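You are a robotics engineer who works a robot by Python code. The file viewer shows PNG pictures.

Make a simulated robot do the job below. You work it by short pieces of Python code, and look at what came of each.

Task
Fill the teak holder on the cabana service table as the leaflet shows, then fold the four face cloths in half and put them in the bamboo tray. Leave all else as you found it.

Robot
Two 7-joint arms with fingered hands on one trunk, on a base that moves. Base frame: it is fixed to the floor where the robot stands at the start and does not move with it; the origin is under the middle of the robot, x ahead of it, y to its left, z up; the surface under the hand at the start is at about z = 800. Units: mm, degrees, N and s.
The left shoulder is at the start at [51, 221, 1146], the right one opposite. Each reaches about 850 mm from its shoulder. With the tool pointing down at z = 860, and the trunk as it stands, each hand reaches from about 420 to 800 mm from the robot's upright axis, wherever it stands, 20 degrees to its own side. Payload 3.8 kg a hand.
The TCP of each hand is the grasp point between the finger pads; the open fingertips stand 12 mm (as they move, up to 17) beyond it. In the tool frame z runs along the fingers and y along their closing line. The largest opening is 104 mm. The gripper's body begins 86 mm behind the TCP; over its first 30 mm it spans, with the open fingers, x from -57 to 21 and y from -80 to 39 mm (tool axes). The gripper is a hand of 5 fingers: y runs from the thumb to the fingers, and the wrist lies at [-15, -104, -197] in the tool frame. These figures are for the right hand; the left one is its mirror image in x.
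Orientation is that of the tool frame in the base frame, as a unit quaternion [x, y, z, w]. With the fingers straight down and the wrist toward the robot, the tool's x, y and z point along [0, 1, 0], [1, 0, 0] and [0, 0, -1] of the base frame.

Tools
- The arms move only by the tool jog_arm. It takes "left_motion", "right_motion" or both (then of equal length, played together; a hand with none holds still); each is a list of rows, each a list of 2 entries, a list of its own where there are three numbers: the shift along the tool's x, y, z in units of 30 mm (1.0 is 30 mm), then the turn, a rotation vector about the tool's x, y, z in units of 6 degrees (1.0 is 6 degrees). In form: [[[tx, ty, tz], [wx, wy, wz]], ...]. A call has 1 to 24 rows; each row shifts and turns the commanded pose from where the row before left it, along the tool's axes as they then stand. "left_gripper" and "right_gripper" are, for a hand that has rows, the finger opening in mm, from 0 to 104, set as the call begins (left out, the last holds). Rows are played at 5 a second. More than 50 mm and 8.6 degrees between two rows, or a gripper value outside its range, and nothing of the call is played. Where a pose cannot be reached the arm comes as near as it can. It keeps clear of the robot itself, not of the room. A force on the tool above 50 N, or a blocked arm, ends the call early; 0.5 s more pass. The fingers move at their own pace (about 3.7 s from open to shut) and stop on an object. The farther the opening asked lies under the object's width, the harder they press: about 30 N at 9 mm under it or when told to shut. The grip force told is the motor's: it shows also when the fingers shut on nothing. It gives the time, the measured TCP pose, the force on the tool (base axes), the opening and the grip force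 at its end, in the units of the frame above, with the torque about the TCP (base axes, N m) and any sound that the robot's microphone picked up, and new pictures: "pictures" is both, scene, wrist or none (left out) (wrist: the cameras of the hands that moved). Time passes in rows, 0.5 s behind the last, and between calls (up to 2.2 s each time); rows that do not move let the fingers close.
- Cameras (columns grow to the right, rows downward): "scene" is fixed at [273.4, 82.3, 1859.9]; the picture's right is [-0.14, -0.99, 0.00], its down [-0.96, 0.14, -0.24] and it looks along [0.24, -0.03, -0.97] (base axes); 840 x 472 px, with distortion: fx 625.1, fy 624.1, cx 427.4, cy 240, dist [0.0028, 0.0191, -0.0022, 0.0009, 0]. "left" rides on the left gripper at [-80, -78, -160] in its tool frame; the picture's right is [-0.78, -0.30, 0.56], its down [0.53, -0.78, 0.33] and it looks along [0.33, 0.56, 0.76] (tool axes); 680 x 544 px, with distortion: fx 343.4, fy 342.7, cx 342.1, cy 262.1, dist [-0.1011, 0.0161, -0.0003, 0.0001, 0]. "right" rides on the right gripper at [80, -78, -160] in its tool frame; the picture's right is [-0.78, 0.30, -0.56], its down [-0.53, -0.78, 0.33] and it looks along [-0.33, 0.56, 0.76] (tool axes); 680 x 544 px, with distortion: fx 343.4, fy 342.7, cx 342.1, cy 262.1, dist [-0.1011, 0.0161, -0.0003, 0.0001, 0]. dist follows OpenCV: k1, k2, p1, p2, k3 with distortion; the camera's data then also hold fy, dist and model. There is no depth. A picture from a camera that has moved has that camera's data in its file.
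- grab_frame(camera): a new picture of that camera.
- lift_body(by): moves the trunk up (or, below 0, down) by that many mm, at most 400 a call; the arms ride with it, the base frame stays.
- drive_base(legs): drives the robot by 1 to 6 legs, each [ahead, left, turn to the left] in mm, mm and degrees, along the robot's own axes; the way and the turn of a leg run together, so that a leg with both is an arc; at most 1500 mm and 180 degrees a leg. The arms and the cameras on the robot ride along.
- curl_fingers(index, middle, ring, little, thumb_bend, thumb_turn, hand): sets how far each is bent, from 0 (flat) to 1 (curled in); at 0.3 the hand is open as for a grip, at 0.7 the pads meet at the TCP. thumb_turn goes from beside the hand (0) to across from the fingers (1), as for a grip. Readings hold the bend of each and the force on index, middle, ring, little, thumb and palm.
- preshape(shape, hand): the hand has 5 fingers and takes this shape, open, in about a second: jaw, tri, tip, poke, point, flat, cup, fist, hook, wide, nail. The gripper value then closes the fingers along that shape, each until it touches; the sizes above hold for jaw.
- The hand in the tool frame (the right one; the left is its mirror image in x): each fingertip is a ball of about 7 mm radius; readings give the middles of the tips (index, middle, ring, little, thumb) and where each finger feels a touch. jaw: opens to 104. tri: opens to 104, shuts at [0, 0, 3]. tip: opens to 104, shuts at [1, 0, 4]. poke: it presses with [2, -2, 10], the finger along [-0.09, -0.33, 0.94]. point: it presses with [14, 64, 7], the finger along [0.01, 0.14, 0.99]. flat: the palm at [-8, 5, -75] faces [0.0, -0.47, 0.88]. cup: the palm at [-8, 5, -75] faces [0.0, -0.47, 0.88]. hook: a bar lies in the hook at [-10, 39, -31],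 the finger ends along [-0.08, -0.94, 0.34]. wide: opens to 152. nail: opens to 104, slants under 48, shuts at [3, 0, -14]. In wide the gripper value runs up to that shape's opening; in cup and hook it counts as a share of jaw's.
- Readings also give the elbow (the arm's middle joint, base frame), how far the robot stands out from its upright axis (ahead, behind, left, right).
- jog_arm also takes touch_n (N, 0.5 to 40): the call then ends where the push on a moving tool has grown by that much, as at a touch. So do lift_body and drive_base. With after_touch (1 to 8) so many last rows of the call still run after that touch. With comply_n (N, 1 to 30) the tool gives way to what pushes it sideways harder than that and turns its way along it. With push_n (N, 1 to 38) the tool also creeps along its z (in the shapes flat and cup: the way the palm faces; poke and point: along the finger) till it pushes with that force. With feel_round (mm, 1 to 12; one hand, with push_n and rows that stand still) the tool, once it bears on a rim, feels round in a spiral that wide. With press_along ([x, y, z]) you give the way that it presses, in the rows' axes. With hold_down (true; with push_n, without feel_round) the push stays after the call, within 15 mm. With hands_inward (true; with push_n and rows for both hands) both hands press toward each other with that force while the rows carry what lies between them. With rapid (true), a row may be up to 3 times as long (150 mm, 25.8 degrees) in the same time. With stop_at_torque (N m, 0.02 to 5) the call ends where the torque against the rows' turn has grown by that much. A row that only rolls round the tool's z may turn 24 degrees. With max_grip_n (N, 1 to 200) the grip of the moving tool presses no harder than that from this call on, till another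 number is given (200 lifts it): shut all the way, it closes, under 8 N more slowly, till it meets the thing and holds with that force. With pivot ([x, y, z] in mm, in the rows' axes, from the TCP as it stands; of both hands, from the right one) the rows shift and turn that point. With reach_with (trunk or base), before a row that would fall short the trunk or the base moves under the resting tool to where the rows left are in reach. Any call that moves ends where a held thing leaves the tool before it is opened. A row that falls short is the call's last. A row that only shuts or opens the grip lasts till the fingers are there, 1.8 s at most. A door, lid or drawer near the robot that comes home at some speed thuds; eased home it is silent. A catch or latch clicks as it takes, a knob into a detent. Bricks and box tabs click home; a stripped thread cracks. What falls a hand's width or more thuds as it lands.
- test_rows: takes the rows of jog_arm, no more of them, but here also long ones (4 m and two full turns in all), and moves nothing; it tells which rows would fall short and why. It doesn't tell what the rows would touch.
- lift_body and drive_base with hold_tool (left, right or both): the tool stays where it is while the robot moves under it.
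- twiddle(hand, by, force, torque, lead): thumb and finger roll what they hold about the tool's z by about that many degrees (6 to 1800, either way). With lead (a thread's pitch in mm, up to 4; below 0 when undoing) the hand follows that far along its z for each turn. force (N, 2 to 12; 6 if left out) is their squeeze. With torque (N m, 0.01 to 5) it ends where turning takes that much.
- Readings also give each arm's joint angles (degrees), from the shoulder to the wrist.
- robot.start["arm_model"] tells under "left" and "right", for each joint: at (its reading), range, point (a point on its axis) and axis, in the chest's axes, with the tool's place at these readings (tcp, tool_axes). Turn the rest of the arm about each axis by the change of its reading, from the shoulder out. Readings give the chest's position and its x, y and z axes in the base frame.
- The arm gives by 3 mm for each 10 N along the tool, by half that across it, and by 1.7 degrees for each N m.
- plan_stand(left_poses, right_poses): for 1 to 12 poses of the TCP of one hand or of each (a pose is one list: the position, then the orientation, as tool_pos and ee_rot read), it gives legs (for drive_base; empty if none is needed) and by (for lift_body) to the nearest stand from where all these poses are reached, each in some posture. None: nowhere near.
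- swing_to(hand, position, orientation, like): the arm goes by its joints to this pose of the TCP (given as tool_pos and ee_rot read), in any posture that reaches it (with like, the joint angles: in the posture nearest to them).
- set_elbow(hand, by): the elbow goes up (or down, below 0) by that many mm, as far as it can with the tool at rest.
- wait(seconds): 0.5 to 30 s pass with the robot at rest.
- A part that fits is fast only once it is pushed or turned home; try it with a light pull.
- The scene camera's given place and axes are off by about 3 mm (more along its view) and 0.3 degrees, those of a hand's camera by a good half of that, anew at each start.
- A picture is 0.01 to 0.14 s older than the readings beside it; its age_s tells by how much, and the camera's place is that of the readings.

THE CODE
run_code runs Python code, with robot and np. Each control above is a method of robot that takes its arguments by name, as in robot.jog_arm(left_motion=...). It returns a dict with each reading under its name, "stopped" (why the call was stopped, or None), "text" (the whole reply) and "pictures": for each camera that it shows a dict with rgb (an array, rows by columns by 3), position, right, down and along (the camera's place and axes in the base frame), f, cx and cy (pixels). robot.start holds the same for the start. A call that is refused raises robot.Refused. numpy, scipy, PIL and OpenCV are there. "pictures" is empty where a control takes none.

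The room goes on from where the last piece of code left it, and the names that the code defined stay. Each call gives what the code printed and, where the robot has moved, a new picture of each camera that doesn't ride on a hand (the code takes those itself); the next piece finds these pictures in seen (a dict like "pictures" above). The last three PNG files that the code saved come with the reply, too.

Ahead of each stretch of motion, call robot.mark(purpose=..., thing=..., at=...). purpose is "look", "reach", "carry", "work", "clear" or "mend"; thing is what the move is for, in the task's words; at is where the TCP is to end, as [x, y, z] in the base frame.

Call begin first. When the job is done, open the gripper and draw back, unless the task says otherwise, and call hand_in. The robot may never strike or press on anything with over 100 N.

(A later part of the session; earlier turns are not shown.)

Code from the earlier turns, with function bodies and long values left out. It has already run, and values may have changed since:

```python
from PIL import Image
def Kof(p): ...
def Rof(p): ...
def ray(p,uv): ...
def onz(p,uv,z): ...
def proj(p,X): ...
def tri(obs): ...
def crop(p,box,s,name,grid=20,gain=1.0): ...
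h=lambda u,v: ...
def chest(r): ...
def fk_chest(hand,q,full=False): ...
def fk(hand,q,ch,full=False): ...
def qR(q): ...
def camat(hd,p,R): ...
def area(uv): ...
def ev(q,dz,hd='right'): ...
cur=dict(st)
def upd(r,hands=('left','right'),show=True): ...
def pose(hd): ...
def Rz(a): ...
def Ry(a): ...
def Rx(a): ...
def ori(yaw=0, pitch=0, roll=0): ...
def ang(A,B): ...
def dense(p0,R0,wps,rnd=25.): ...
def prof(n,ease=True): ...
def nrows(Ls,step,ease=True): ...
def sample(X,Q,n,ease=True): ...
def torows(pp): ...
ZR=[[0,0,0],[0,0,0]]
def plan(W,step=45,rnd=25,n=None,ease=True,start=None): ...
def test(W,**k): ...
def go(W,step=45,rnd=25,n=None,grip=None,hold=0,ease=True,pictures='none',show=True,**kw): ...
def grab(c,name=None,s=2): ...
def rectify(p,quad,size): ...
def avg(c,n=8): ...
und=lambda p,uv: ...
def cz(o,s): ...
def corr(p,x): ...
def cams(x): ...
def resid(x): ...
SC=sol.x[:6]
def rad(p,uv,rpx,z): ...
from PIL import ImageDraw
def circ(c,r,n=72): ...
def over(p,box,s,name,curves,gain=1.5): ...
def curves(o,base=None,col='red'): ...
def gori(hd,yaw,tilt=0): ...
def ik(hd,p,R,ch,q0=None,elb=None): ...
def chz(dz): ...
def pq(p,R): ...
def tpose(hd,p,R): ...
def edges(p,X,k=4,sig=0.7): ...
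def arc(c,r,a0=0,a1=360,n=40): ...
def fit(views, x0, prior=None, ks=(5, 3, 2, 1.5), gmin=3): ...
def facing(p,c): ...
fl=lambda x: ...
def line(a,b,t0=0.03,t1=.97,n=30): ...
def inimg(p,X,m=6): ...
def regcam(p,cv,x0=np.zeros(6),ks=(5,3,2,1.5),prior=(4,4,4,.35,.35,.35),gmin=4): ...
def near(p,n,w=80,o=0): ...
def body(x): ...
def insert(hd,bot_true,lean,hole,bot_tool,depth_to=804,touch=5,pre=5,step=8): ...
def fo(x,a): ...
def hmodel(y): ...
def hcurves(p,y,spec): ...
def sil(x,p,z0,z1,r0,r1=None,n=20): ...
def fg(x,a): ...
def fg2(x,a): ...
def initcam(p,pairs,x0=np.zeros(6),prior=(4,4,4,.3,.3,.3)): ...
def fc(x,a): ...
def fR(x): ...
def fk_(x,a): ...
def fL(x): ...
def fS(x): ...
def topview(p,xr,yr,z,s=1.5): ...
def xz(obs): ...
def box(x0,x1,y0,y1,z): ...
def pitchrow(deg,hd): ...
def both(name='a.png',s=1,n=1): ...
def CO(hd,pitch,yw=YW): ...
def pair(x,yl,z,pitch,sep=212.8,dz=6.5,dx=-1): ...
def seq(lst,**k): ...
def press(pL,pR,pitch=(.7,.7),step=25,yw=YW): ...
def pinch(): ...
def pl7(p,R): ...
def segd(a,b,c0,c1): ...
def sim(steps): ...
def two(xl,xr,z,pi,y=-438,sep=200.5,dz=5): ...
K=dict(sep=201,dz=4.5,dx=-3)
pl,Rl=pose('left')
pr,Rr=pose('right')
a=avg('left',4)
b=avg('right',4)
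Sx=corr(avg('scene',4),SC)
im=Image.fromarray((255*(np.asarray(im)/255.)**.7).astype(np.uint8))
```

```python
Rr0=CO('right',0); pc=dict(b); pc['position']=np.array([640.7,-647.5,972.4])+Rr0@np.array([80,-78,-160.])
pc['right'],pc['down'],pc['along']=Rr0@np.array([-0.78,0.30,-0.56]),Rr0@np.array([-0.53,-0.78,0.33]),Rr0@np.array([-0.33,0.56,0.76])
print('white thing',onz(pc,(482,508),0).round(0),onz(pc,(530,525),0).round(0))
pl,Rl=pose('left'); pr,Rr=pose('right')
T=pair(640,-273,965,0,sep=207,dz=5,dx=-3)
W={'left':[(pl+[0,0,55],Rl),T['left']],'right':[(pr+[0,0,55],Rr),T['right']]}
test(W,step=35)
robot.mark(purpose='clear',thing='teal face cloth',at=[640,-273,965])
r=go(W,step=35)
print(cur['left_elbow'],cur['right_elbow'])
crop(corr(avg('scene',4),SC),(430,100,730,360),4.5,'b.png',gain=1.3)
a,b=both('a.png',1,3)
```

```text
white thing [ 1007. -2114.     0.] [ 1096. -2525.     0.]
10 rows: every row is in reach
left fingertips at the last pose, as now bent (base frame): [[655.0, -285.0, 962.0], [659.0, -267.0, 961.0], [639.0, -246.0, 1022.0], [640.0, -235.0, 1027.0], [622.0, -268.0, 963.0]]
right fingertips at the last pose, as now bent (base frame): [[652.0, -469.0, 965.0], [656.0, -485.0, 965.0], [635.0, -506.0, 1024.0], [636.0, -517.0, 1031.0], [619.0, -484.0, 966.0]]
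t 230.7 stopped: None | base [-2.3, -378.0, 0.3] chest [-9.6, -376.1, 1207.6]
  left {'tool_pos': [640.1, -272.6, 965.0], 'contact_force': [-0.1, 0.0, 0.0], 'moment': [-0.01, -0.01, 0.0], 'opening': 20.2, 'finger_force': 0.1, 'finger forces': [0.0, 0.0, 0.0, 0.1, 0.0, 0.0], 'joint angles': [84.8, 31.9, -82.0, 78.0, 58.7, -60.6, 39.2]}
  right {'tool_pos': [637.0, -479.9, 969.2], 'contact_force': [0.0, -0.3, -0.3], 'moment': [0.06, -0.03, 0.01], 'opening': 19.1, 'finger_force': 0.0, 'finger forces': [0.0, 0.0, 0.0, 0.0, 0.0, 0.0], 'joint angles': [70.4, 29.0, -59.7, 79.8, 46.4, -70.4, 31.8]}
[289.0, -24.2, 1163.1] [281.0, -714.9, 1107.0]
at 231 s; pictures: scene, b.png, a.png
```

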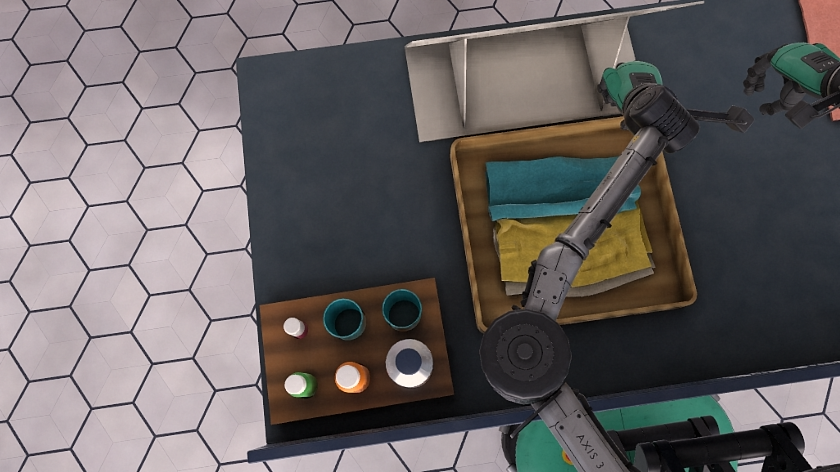

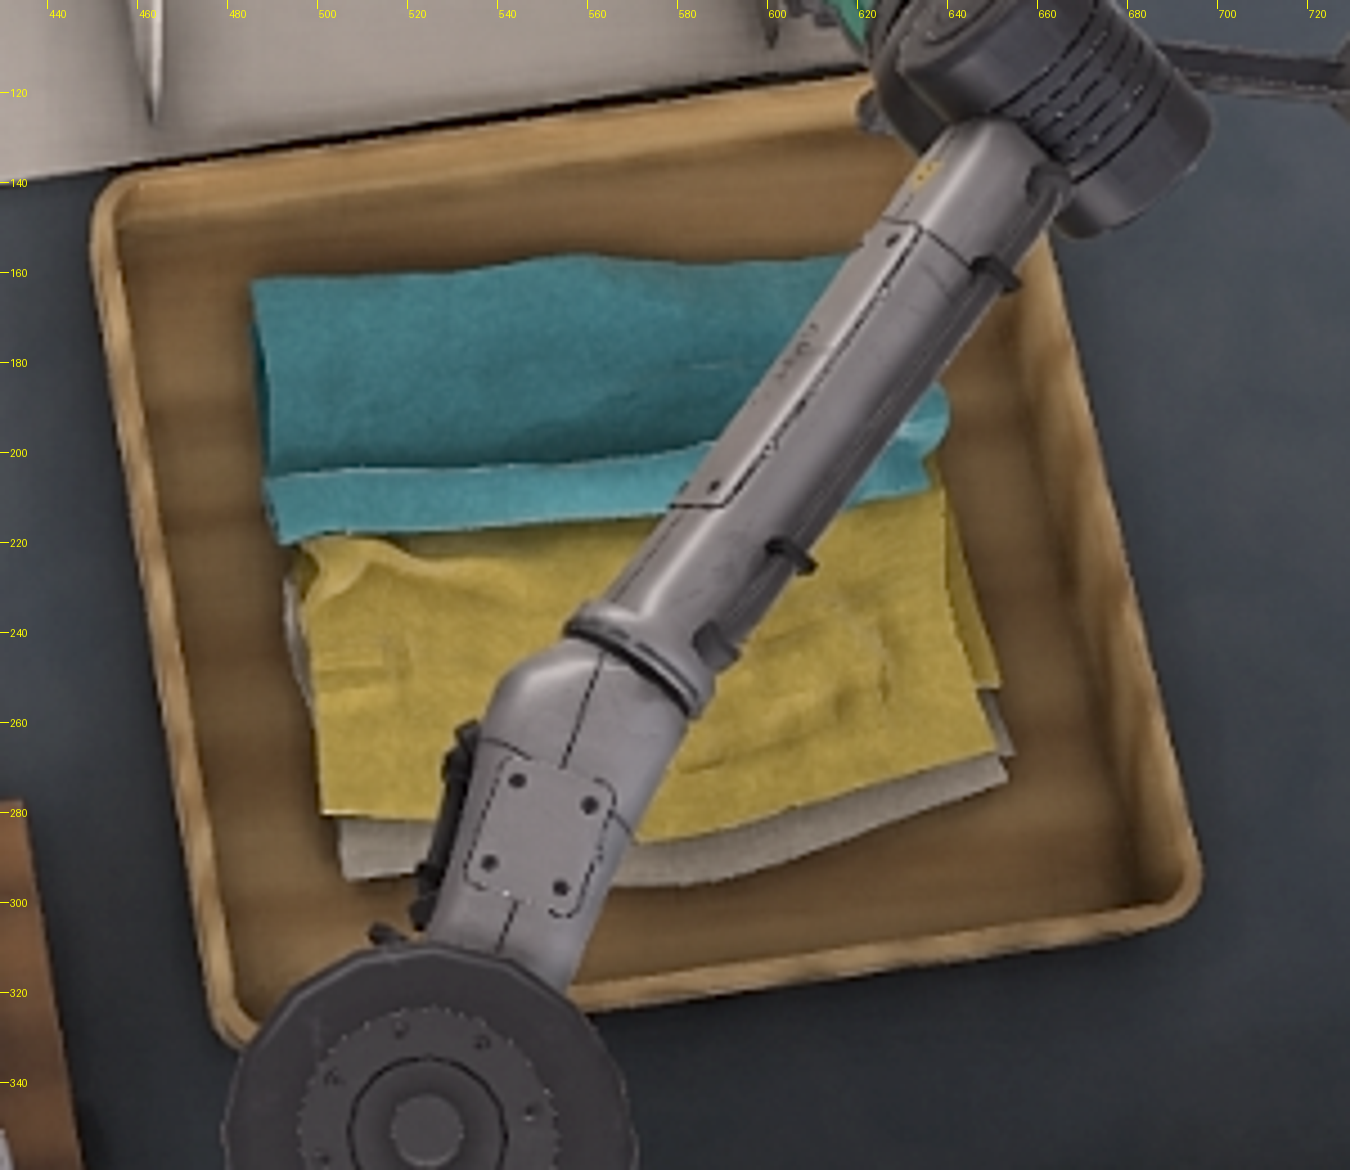

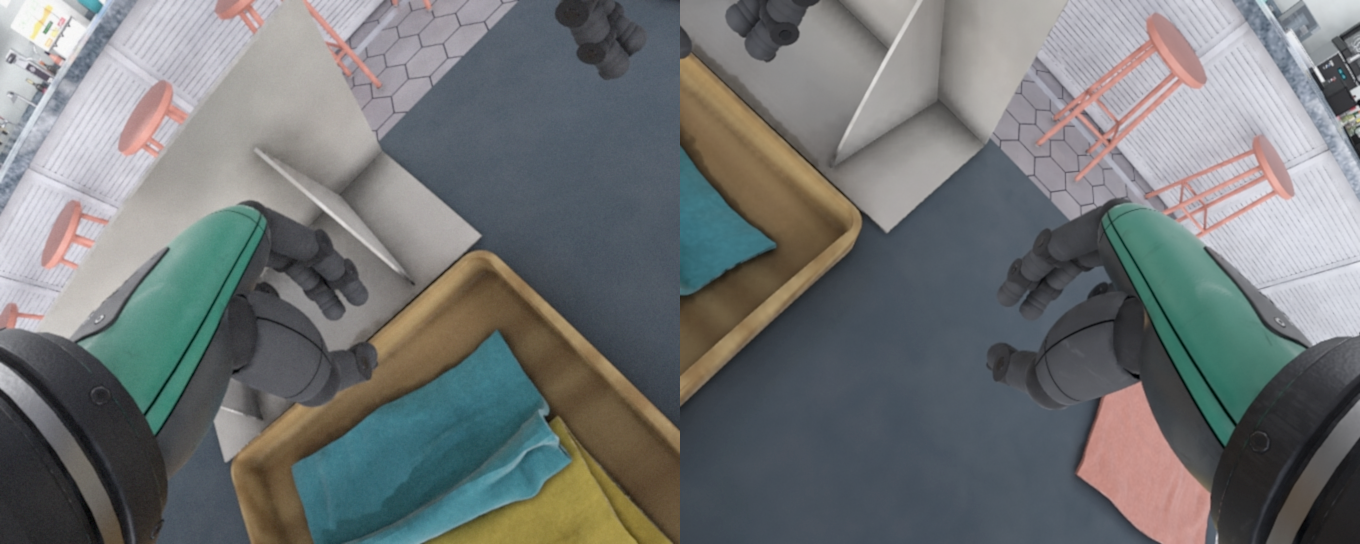

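```python
a=avg('left',8); b=avg('right',8)
im=Image.new('RGB',(1500,1400))
im.paste(crop(b,(0,190,120,310),6,None,gain=1.8),(0,0)); im.paste(crop(a,(460,320,600,500),5,None,gain=1.6),(750,0)); im.paste(crop(a,(270,420,420,544),5,None,gain=1.6),(0,750)); 
im.paste(crop(corr(avg('scene',8),SC),(470,150,545,240),5.4,None,gain=1.7),(800,910)); im.save('a.png')
```

```text
at 231 s; pictures: a.png
```

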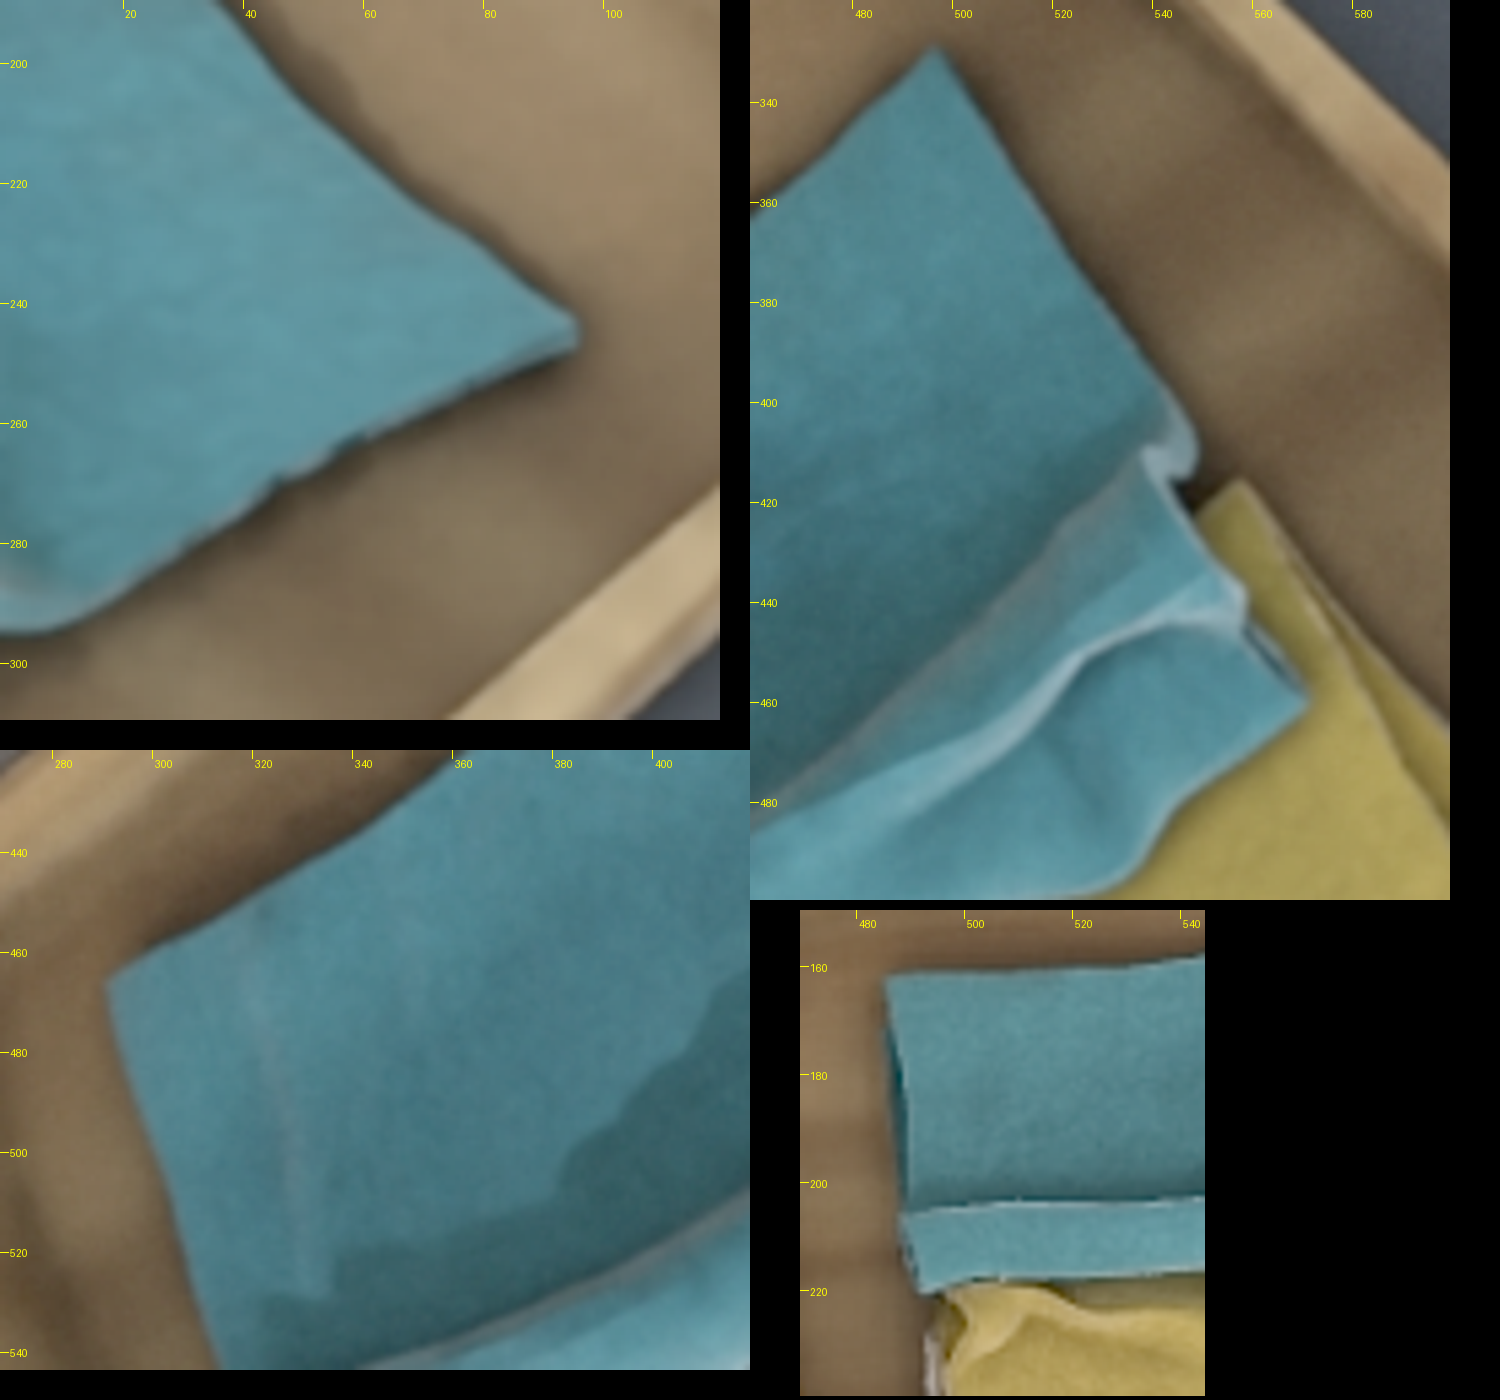

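```python
robot.mark(purpose='reach',thing='salmon face cloth',at=[640,-732,965])
r=upd(robot.drive_base(legs=[[0,-459,0]]))
if not r['stopped']:
    r=upd(robot.lift_body(by=-140,hold_tool='both'))
print(cur['left_elbow'],cur['right_elbow'],cur['stands out'])
a,b=both('a.png',1,4)
im=Image.new('RGB',(1400,760))
im.paste(topview(a,(600,960),(-1010,-670),803,2),(0,0)); im.paste(topview(b,(600,960),(-1010,-670),811,2),(700,0)); im.save('b.png')
crop(corr(avg('scene',4),SC),(430,100,730,360),4.5,'c.png',gain=1.3)
```

```text
t 237.7 stopped: stopped in leg 1: the robot was blocked (the scanner: something stands in the base's way); the commanded pose is now the measured one | base [-3.5, -786.8, 0.3] chest [-6.9, -789.0, 1207.5]
  left {'tool_pos': [642.3, -684.1, 965.3], 'contact_force': [0.0, -0.1, -0.3], 'moment': [0.0, -0.02, 0.01], 'opening': 20.2, 'finger_force': 0.0, 'finger forces': [0.1, 0.1, 0.0, 0.0, 0.0, 0.1], 'joint angles': [84.8, 32.0, -82.0, 78.0, 58.7, -60.6, 39.2]}
  right {'tool_pos': [639.8, -891.9, 968.5], 'contact_force': [-0.1, -0.6, 0.0], 'moment': [0.07, -0.03, 0.02], 'opening': 19.1, 'finger_force': 0.1, 'finger forces': [0.0, 0.0, 0.0, 0.1, 0.0, 0.0], 'joint angles': [70.3, 29.0, -59.7, 79.8, 46.4, -70.3, 31.8]}
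[290.0, -437.0, 1163.0] [284.0, -1128.0, 1106.9] [700.0, 360.0, 420.0, 420.0]
at 238 s; pictures: scene, a.png, b.png, c.png
```

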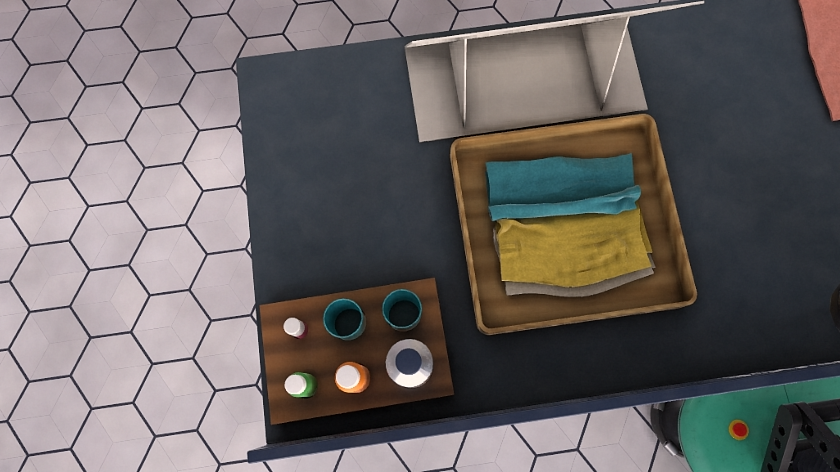

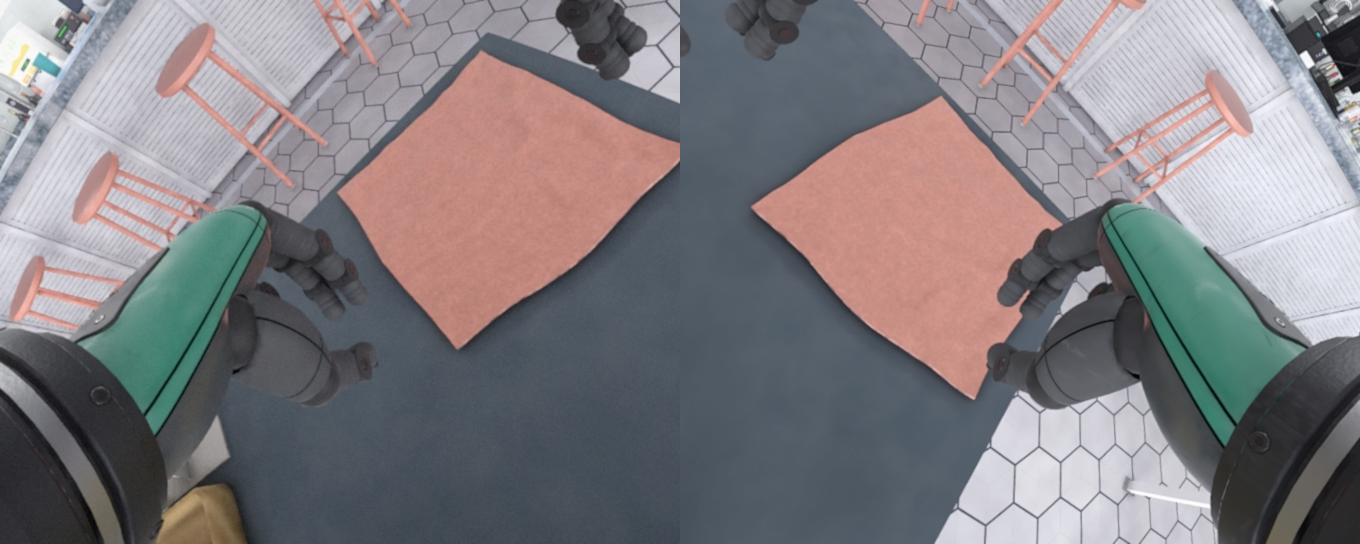

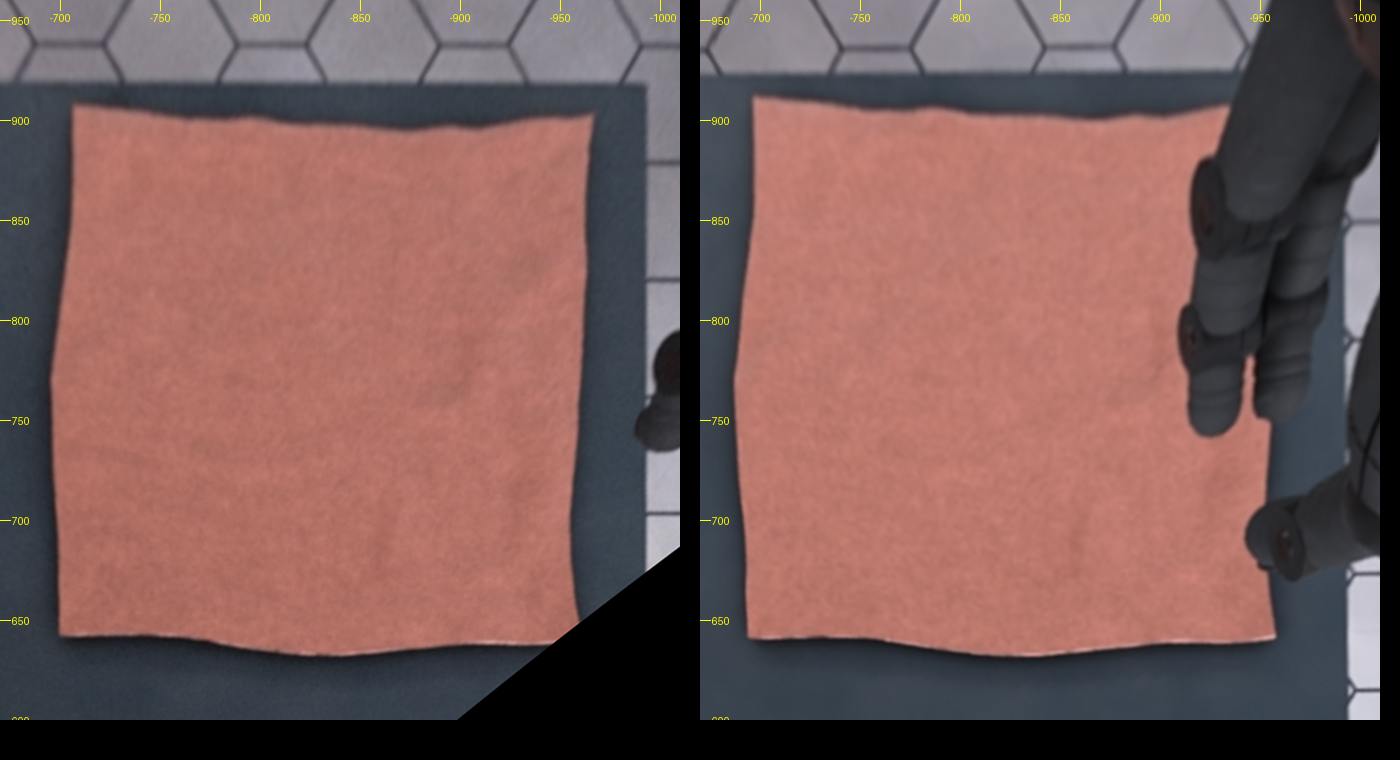

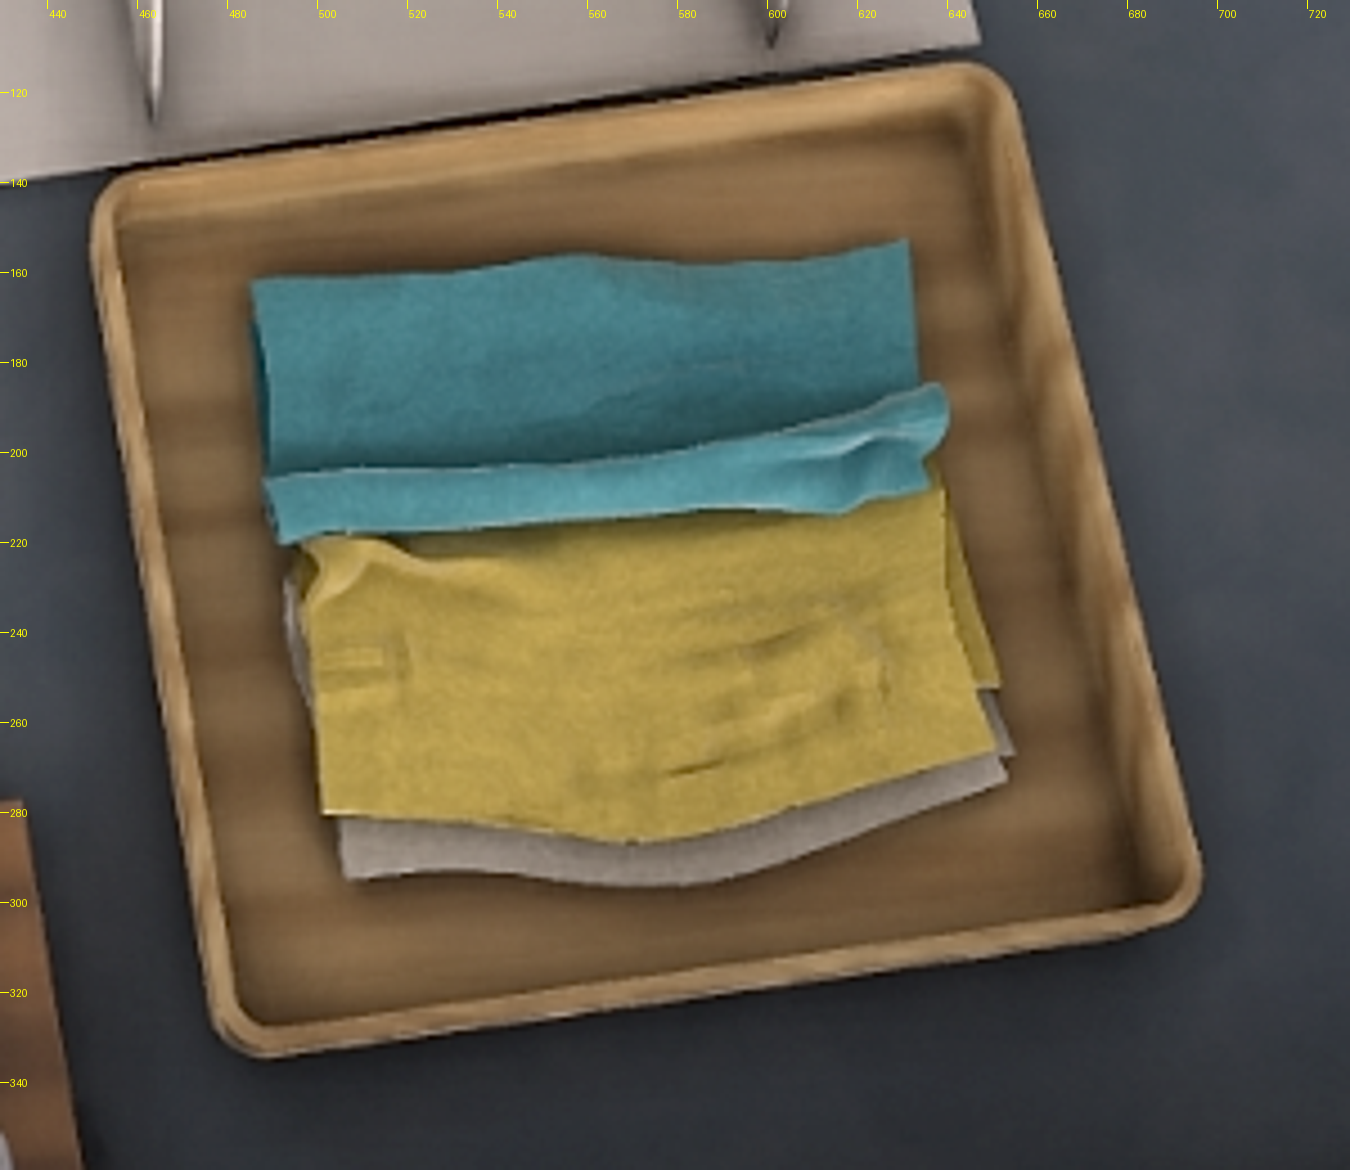

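```python
for dz in (-90,-110):
    c,C=chz(dz); ch=(c+[0,-789,0],C); s=''
    for hd,p in(('left',[766,-723,812]),('right',[764,-932,817])):
        q,e=ik(hd,np.array(p,float),CO(hd,.9),ch); o=fk(hd,q,ch,True)[2]; s+=f' | {hd} e={e:.1f} q={q.round(0)} elb={o[3].round(0)}'
    print(dz,s)
robot.mark(purpose='reach',thing='salmon face cloth',at=[642,-684,965])
r=upd(robot.lift_body(by=-145,hold_tool='both'))
print(cur['left_elbow'],cur['right_elbow'],cur['stands out'])
a=avg('left',4); b=avg('right',4)
im=Image.new('RGB',(1400,760))
im.paste(topview(a,(600,960),(-1010,-670),801,2),(0,0)); im.paste(topview(b,(600,960),(-1010,-670),808,2),(700,0)); im.save('b.png')
```

```text
-90  | left e=0.0 q=[ 94.   9. -78.  39.  63. -54.  21.] elb=[ 363. -553. 1015.] | right e=0.0 q=[ 85.  17. -56.  47.  51. -61.  12.] elb=[  351. -1072.   983.]
-110  | left e=0.0 q=[ 96.  11. -78.  43.  63. -57.  23.] elb=[ 368. -542. 1002.] | right e=0.0 q=[ 87.  18. -56.  51.  51. -64.  13.] elb=[  355. -1079.   967.]
t 240.7 stopped: None | base [-3.6, -786.8, 0.3] chest [45.6, -789.0, 1055.1]
  left {'tool_pos': [641.6, -684.1, 966.3], 'contact_force': [0.2, 0.2, -0.1], 'moment': [-0.03, 0.02, -0.02], 'opening': 20.2, 'finger_force': 0.0, 'finger forces': [0.0, 0.1, 0.0, 0.1, 0.0, 0.1], 'joint angles': [105.9, 36.1, -71.1, 89.9, 66.2, -80.8, 39.8]}
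  right {'tool_pos': [639.3, -892.1, 969.6], 'contact_force': [-0.5, -0.5, -0.1], 'moment': [0.07, -0.09, 0.01], 'opening': 19.1, 'finger_force': 0.0, 'finger forces': [0.0, 0.0, 0.1, 0.1, 0.0, 0.0], 'joint angles': [91.2, 30.3, -50.1, 91.1, 53.1, -91.9, 33.5]}
[334.2, -416.9, 1055.8] [346.1, -1136.2, 999.1] [700.0, 360.0, 450.0, 430.0]
at 241 s; pictures: scene, b.png
```

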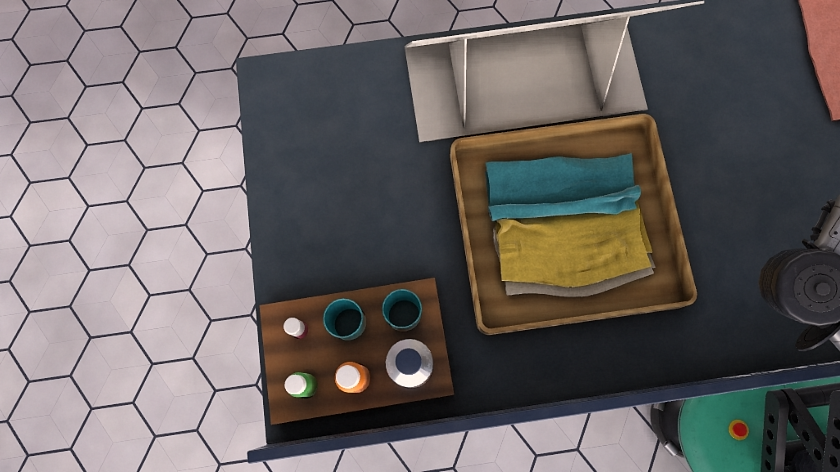

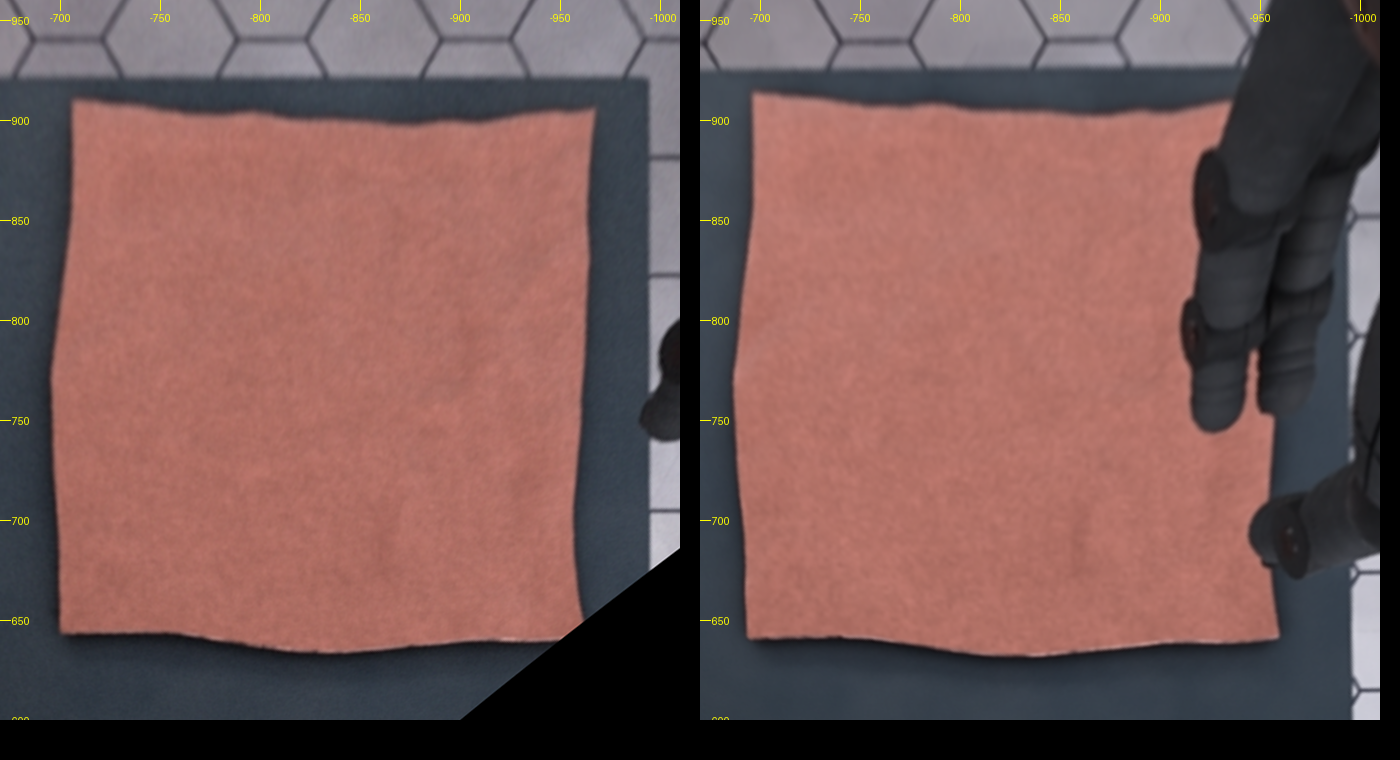

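```python
pL=np.array([768,-723,818.]); pR=np.array([764.5,-931,825.])
W={'left':[(pL+[-8,-2,16],CO('left',1.0)),(pL,CO('left',1.0))],'right':[(pR+[-8,2,16],CO('right',.8)),(pR,CO('right',.8))]}
test(W,step=30,rnd=10)
robot.mark(purpose='reach',thing='salmon face cloth',at=[768,-723,811])
r=go(W,step=30,rnd=10,grip={'left':50,'right':50}); assert not r['stopped']
m0={hd:cur[hd+'_moment'][1] for hd in('left','right')}
r=upd(robot.jog_arm(left_motion=[ZR]*6,right_motion=[ZR]*6,push_n=7))
for hd in('left','right'):
    p,R=pose(hd)
    print(hd,'load offset x',round(-1000*cur[hd+'_moment'][1]/cur[hd+'_contact_force'][2],1),'m0',m0[hd],'pitch',np.degrees(np.arcsin(R[0,2])).round(2))
    print((np.array(cur[hd+'_fingertips'])@R.T+p).round(1)[[0,1,4]].tolist())
a,b=both('a.png',1,3)
im=Image.new('RGB',(1400,760))
im.paste(topview(a,(600,960),(-1010,-670),801,2),(0,0)); im.paste(topview(b,(600,960),(-1010,-670),808,2),(700,0)); im.save('b.png')
```

```text
9 rows: every row is in reach
left fingertips at the last pose, as now bent (base frame): [[784.0, -736.0, 814.0], [788.0, -718.0, 814.0], [766.0, -697.0, 873.0], [768.0, -686.0, 879.0], [750.0, -719.0, 814.0]]
right fingertips at the last pose, as now bent (base frame): [[780.0, -919.0, 821.0], [783.0, -936.0, 821.0], [762.0, -957.0, 879.0], [764.0, -968.0, 886.0], [747.0, -935.0, 821.0]]
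t 242.8 stopped: None | base [-3.5, -786.8, 0.3] chest [46.0, -789.1, 1055.1]
  left {'tool_pos': [768.7, -722.5, 816.3], 'contact_force': [0.5, 0.5, -0.2], 'moment': [-0.1, 0.04, -0.04], 'opening': 49.2, 'finger_force': 0.1, 'finger forces': [0.0, 0.1, 0.0, 0.0, 0.0, 0.0], 'joint angles': [96.0, 10.8, -74.4, 44.2, 59.5, -57.6, 23.0]}
  right {'tool_pos': [764.7, -931.3, 823.6], 'contact_force': [-0.1, -0.8, 0.0], 'moment': [0.1, -0.03, 0.04], 'opening': 48.1, 'finger_force': 0.0, 'finger forces': [0.0, 0.1, 0.1, 0.0, 0.0, 0.1], 'joint angles': [86.3, 19.4, -52.9, 53.6, 48.3, -65.3, 13.7]}
t 244.6 stopped: None | base [-3.5, -786.8, 0.3] chest [44.0, -788.8, 1055.2]
  left {'tool_pos': [768.3, -723.4, 812.8], 'contact_force': [1.5, 0.5, 7.9], 'moment': [0.03, 0.03, -0.03], 'opening': 49.9, 'finger_force': 0.1, 'finger forces': [0.0, 0.1, 0.0, 0.1, 0.0, 0.1], 'joint angles': [95.5, 10.7, -74.4, 44.2, 59.0, -56.8, 23.2]}
  right {'tool_pos': [765.0, -931.0, 817.5], 'contact_force': [0.4, -1.6, 5.8], 'moment': [0.08, -0.08, 0.0], 'opening': 50.4, 'finger_force': 0.1, 'finger forces': [0.0, 0.0, 0.0, 0.0, 0.0, 0.1], 'joint angles': [85.6, 19.2, -53.0, 53.1, 47.8, -64.1, 13.7]}
left load offset x -3.8 m0 0.04 pitch 1.31
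[[798.6, -737.4, 809.7], [801.6, -721.6, 810.0], [735.8, -715.2, 808.6]]
right load offset x 13.8 m0 -0.03 pitch 0.97
[[794.6, -915.3, 813.8], [799.1, -932.2, 814.3], [732.9, -938.2, 813.6]]
at 245 s; pictures: scene, a.png, b.png
```

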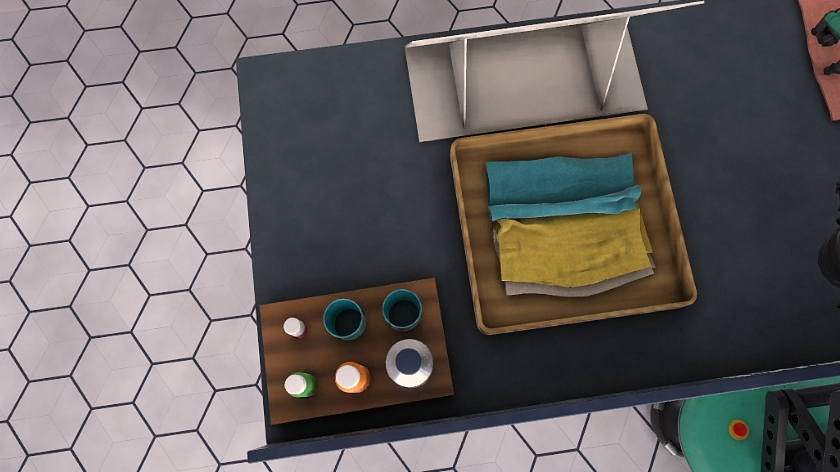

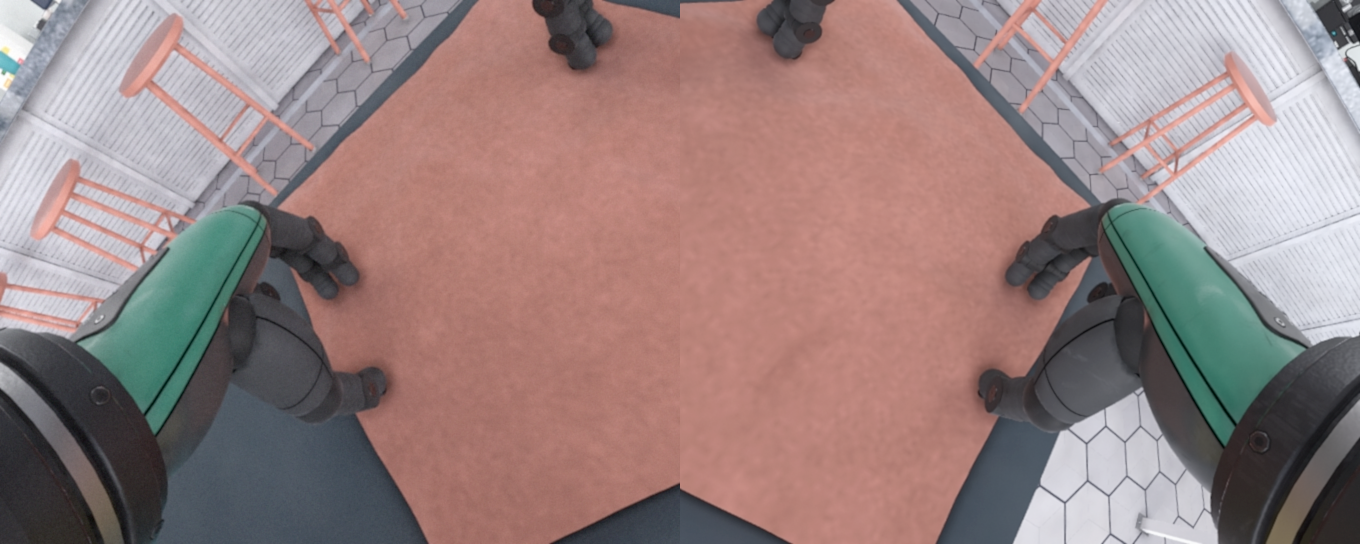

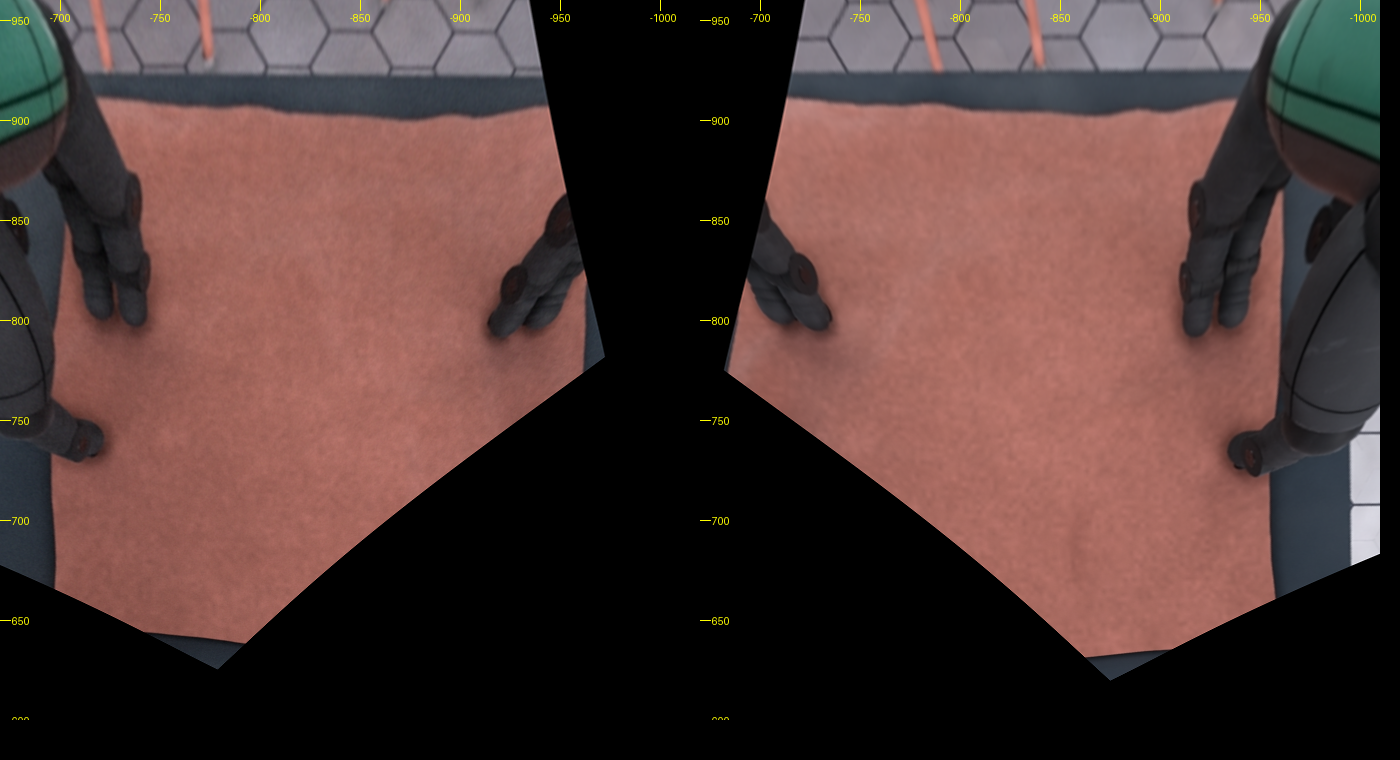

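```python
robot.mark(purpose='work',thing='salmon face cloth',at=[768,-723,812])
rl=[pitchrow(d,'left') if d else ZR for d in (.12,0,0,.05,.1,.15,.25,.4,.5,.3,0)]
rr=[pitchrow(d,'right') if d else ZR for d in (.25,0,0,.05,.1,.15,.25,.3,.4,.2,0)]
r=upd(robot.jog_arm(left_motion=rl,right_motion=rr,left_gripper=0,right_gripper=0,push_n=7,max_grip_n=15))
for hd in('left','right'): print(hd,cur[hd+'_fingertips'],cur[hd+'_bend'])
a,b=both('a.png',1,3)
im=Image.new('RGB',(1400,760))
im.paste(topview(a,(600,960),(-1010,-670),801,2),(0,0)); im.paste(topview(b,(600,960),(-1010,-670),808,2),(700,0)); im.save('b.png')
```

```text
t 247.3 stopped: None | base [-3.6, -786.8, 0.3] chest [43.5, -788.9, 1055.3]
  left {'tool_pos': [769.3, -723.2, 811.5], 'contact_force': [3.5, -0.7, 8.3], 'moment': [-0.11, -0.07, 0.03], 'opening': 10.8, 'finger_force': 14.9, 'finger forces': [0.0, 0.1, 0.1, 0.1, 0.0, 0.0], 'joint angles': [94.5, 12.6, -74.8, 47.8, 56.6, -55.0, 26.3]}
  right {'tool_pos': [762.9, -930.9, 817.6], 'contact_force': [-4.3, -1.4, 6.4], 'moment': [0.01, 0.18, 0.04], 'opening': 4.4, 'finger_force': 14.8, 'finger forces': [0.0, 0.0, 0.0, 0.0, 0.0, 0.1], 'joint angles': [84.4, 20.6, -53.0, 56.3, 46.7, -63.3, 15.5]}
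left [[-9.5, 8.2, 4.5], [8.6, 10.7, 1.9], [25.6, -4.5, -65.7], [36.7, -6.1, -69.8], [-1.9, -6.9, -0.3]] [0.68, 0.69, 1.0, 1.0, 0.66, 1.0]
right [[7.8, -5.8, 1.4], [-8.8, -0.3, 1.2], [-25.6, -6.8, -58.9], [-35.5, -8.4, -64.7], [-0.5, -22.2, 2.2]] [0.73, 0.73, 0.98, 0.99, 0.58, 1.0]
at 247 s; pictures: scene, a.png, b.png
```

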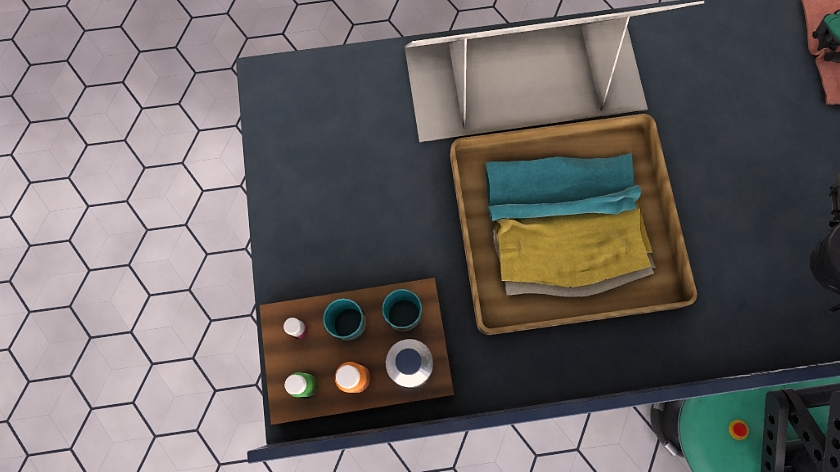

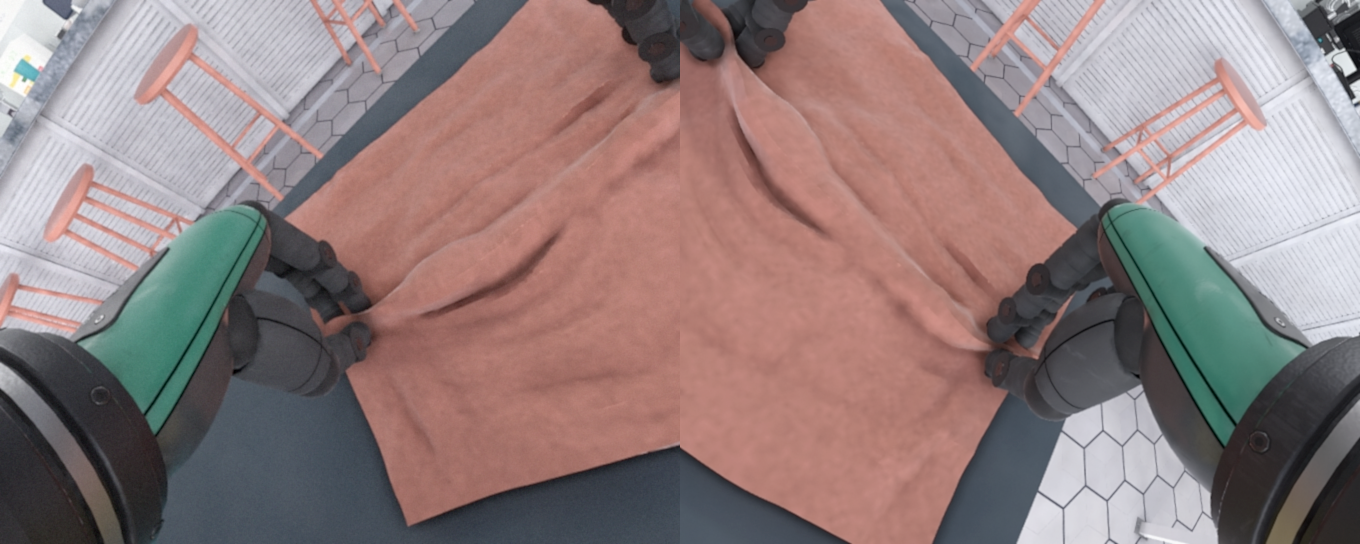

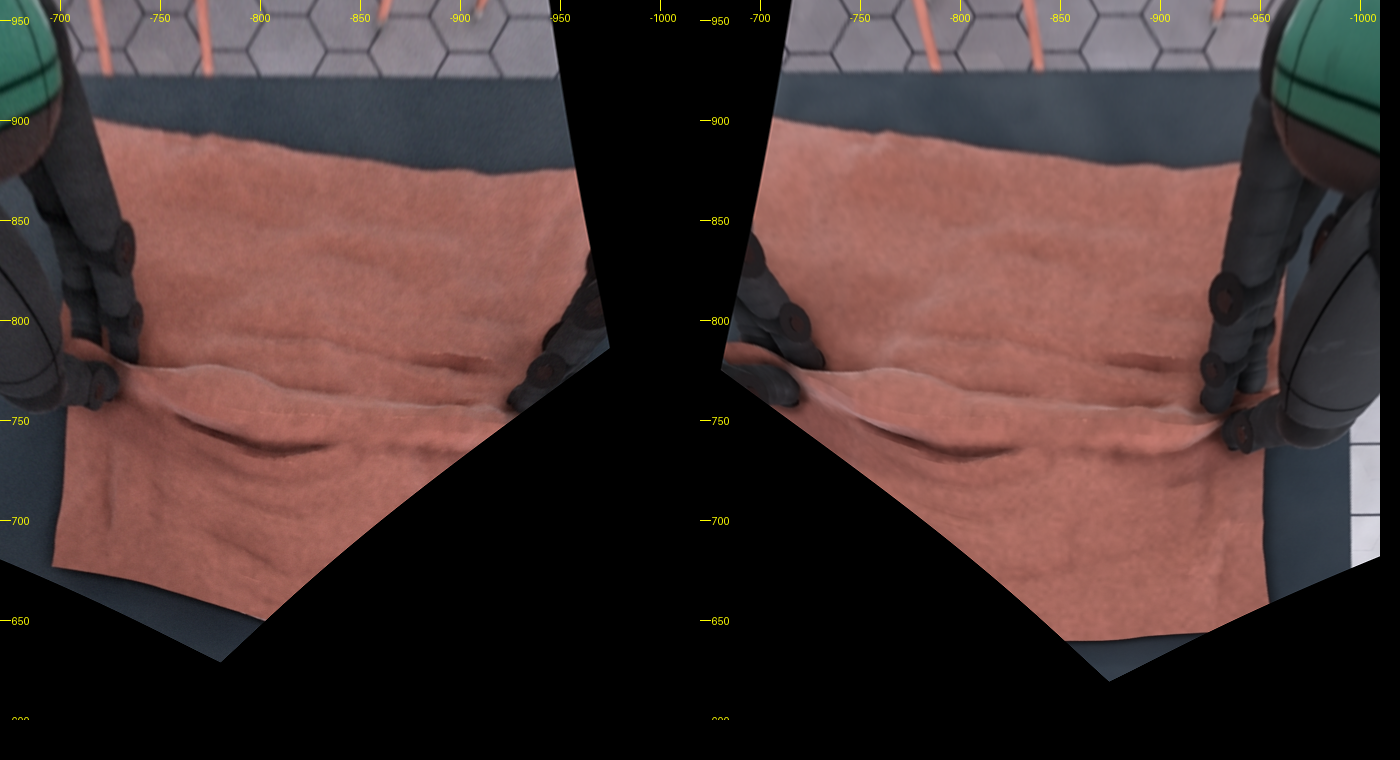

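```python
pl,Rl=pose('left'); pr,Rr=pose('right')
robot.mark(purpose='work',thing='salmon face cloth',at=[766,-723,850])
r=go({'left':[(pl+[-3,-.5,40],Rl)],'right':[(pr+[-2,.5,40],Rr)]},step=11)
for hd in('left','right'): print(hd,cur[hd+'_fingertips'],cur[hd+'_bend'],r.get(hd+'_touch'))
a,b=both('a.png',1,3)
```

```text
t 249.1 stopped: None | base [-3.5, -786.8, 0.3] chest [45.9, -789.0, 1055.1]
  left {'tool_pos': [766.7, -723.8, 845.4], 'contact_force': [0.2, -0.1, -0.5], 'moment': [-0.03, 0.01, -0.01], 'opening': 5.3, 'finger_force': 14.8, 'finger forces': [0.0, 0.0, 0.1, 0.1, 0.0, 0.1], 'joint angles': [97.2, 13.4, -73.2, 50.2, 57.3, -59.6, 26.2]}
  right {'tool_pos': [763.5, -930.1, 853.2], 'contact_force': [-0.2, -0.3, -0.6], 'moment': [0.08, -0.08, 0.02], 'opening': 0.0, 'finger_force': 14.9, 'finger forces': [0.0, 0.0, 0.1, 0.1, 0.1, 0.0], 'joint angles': [87.1, 20.9, -51.7, 58.0, 47.2, -67.3, 15.6]}
left [[-9.1, 7.5, 5.4], [9.8, 7.8, 2.3], [24.7, -3.8, -65.9], [36.7, -6.1, -69.8], [-0.7, -7.8, 1.0]] [0.68, 0.7, 1.0, 1.0, 0.67, 1.0] None
right [[9.2, -4.2, 1.8], [-10.6, -2.8, 3.9], [-25.5, -4.5, -65.3], [-36.6, -6.3, -70.8], [1.0, -20.5, 2.5]] [0.72, 0.73, 1.0, 1.0, 0.6, 1.0] None
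at 249 s; pictures: scene, a.png
```

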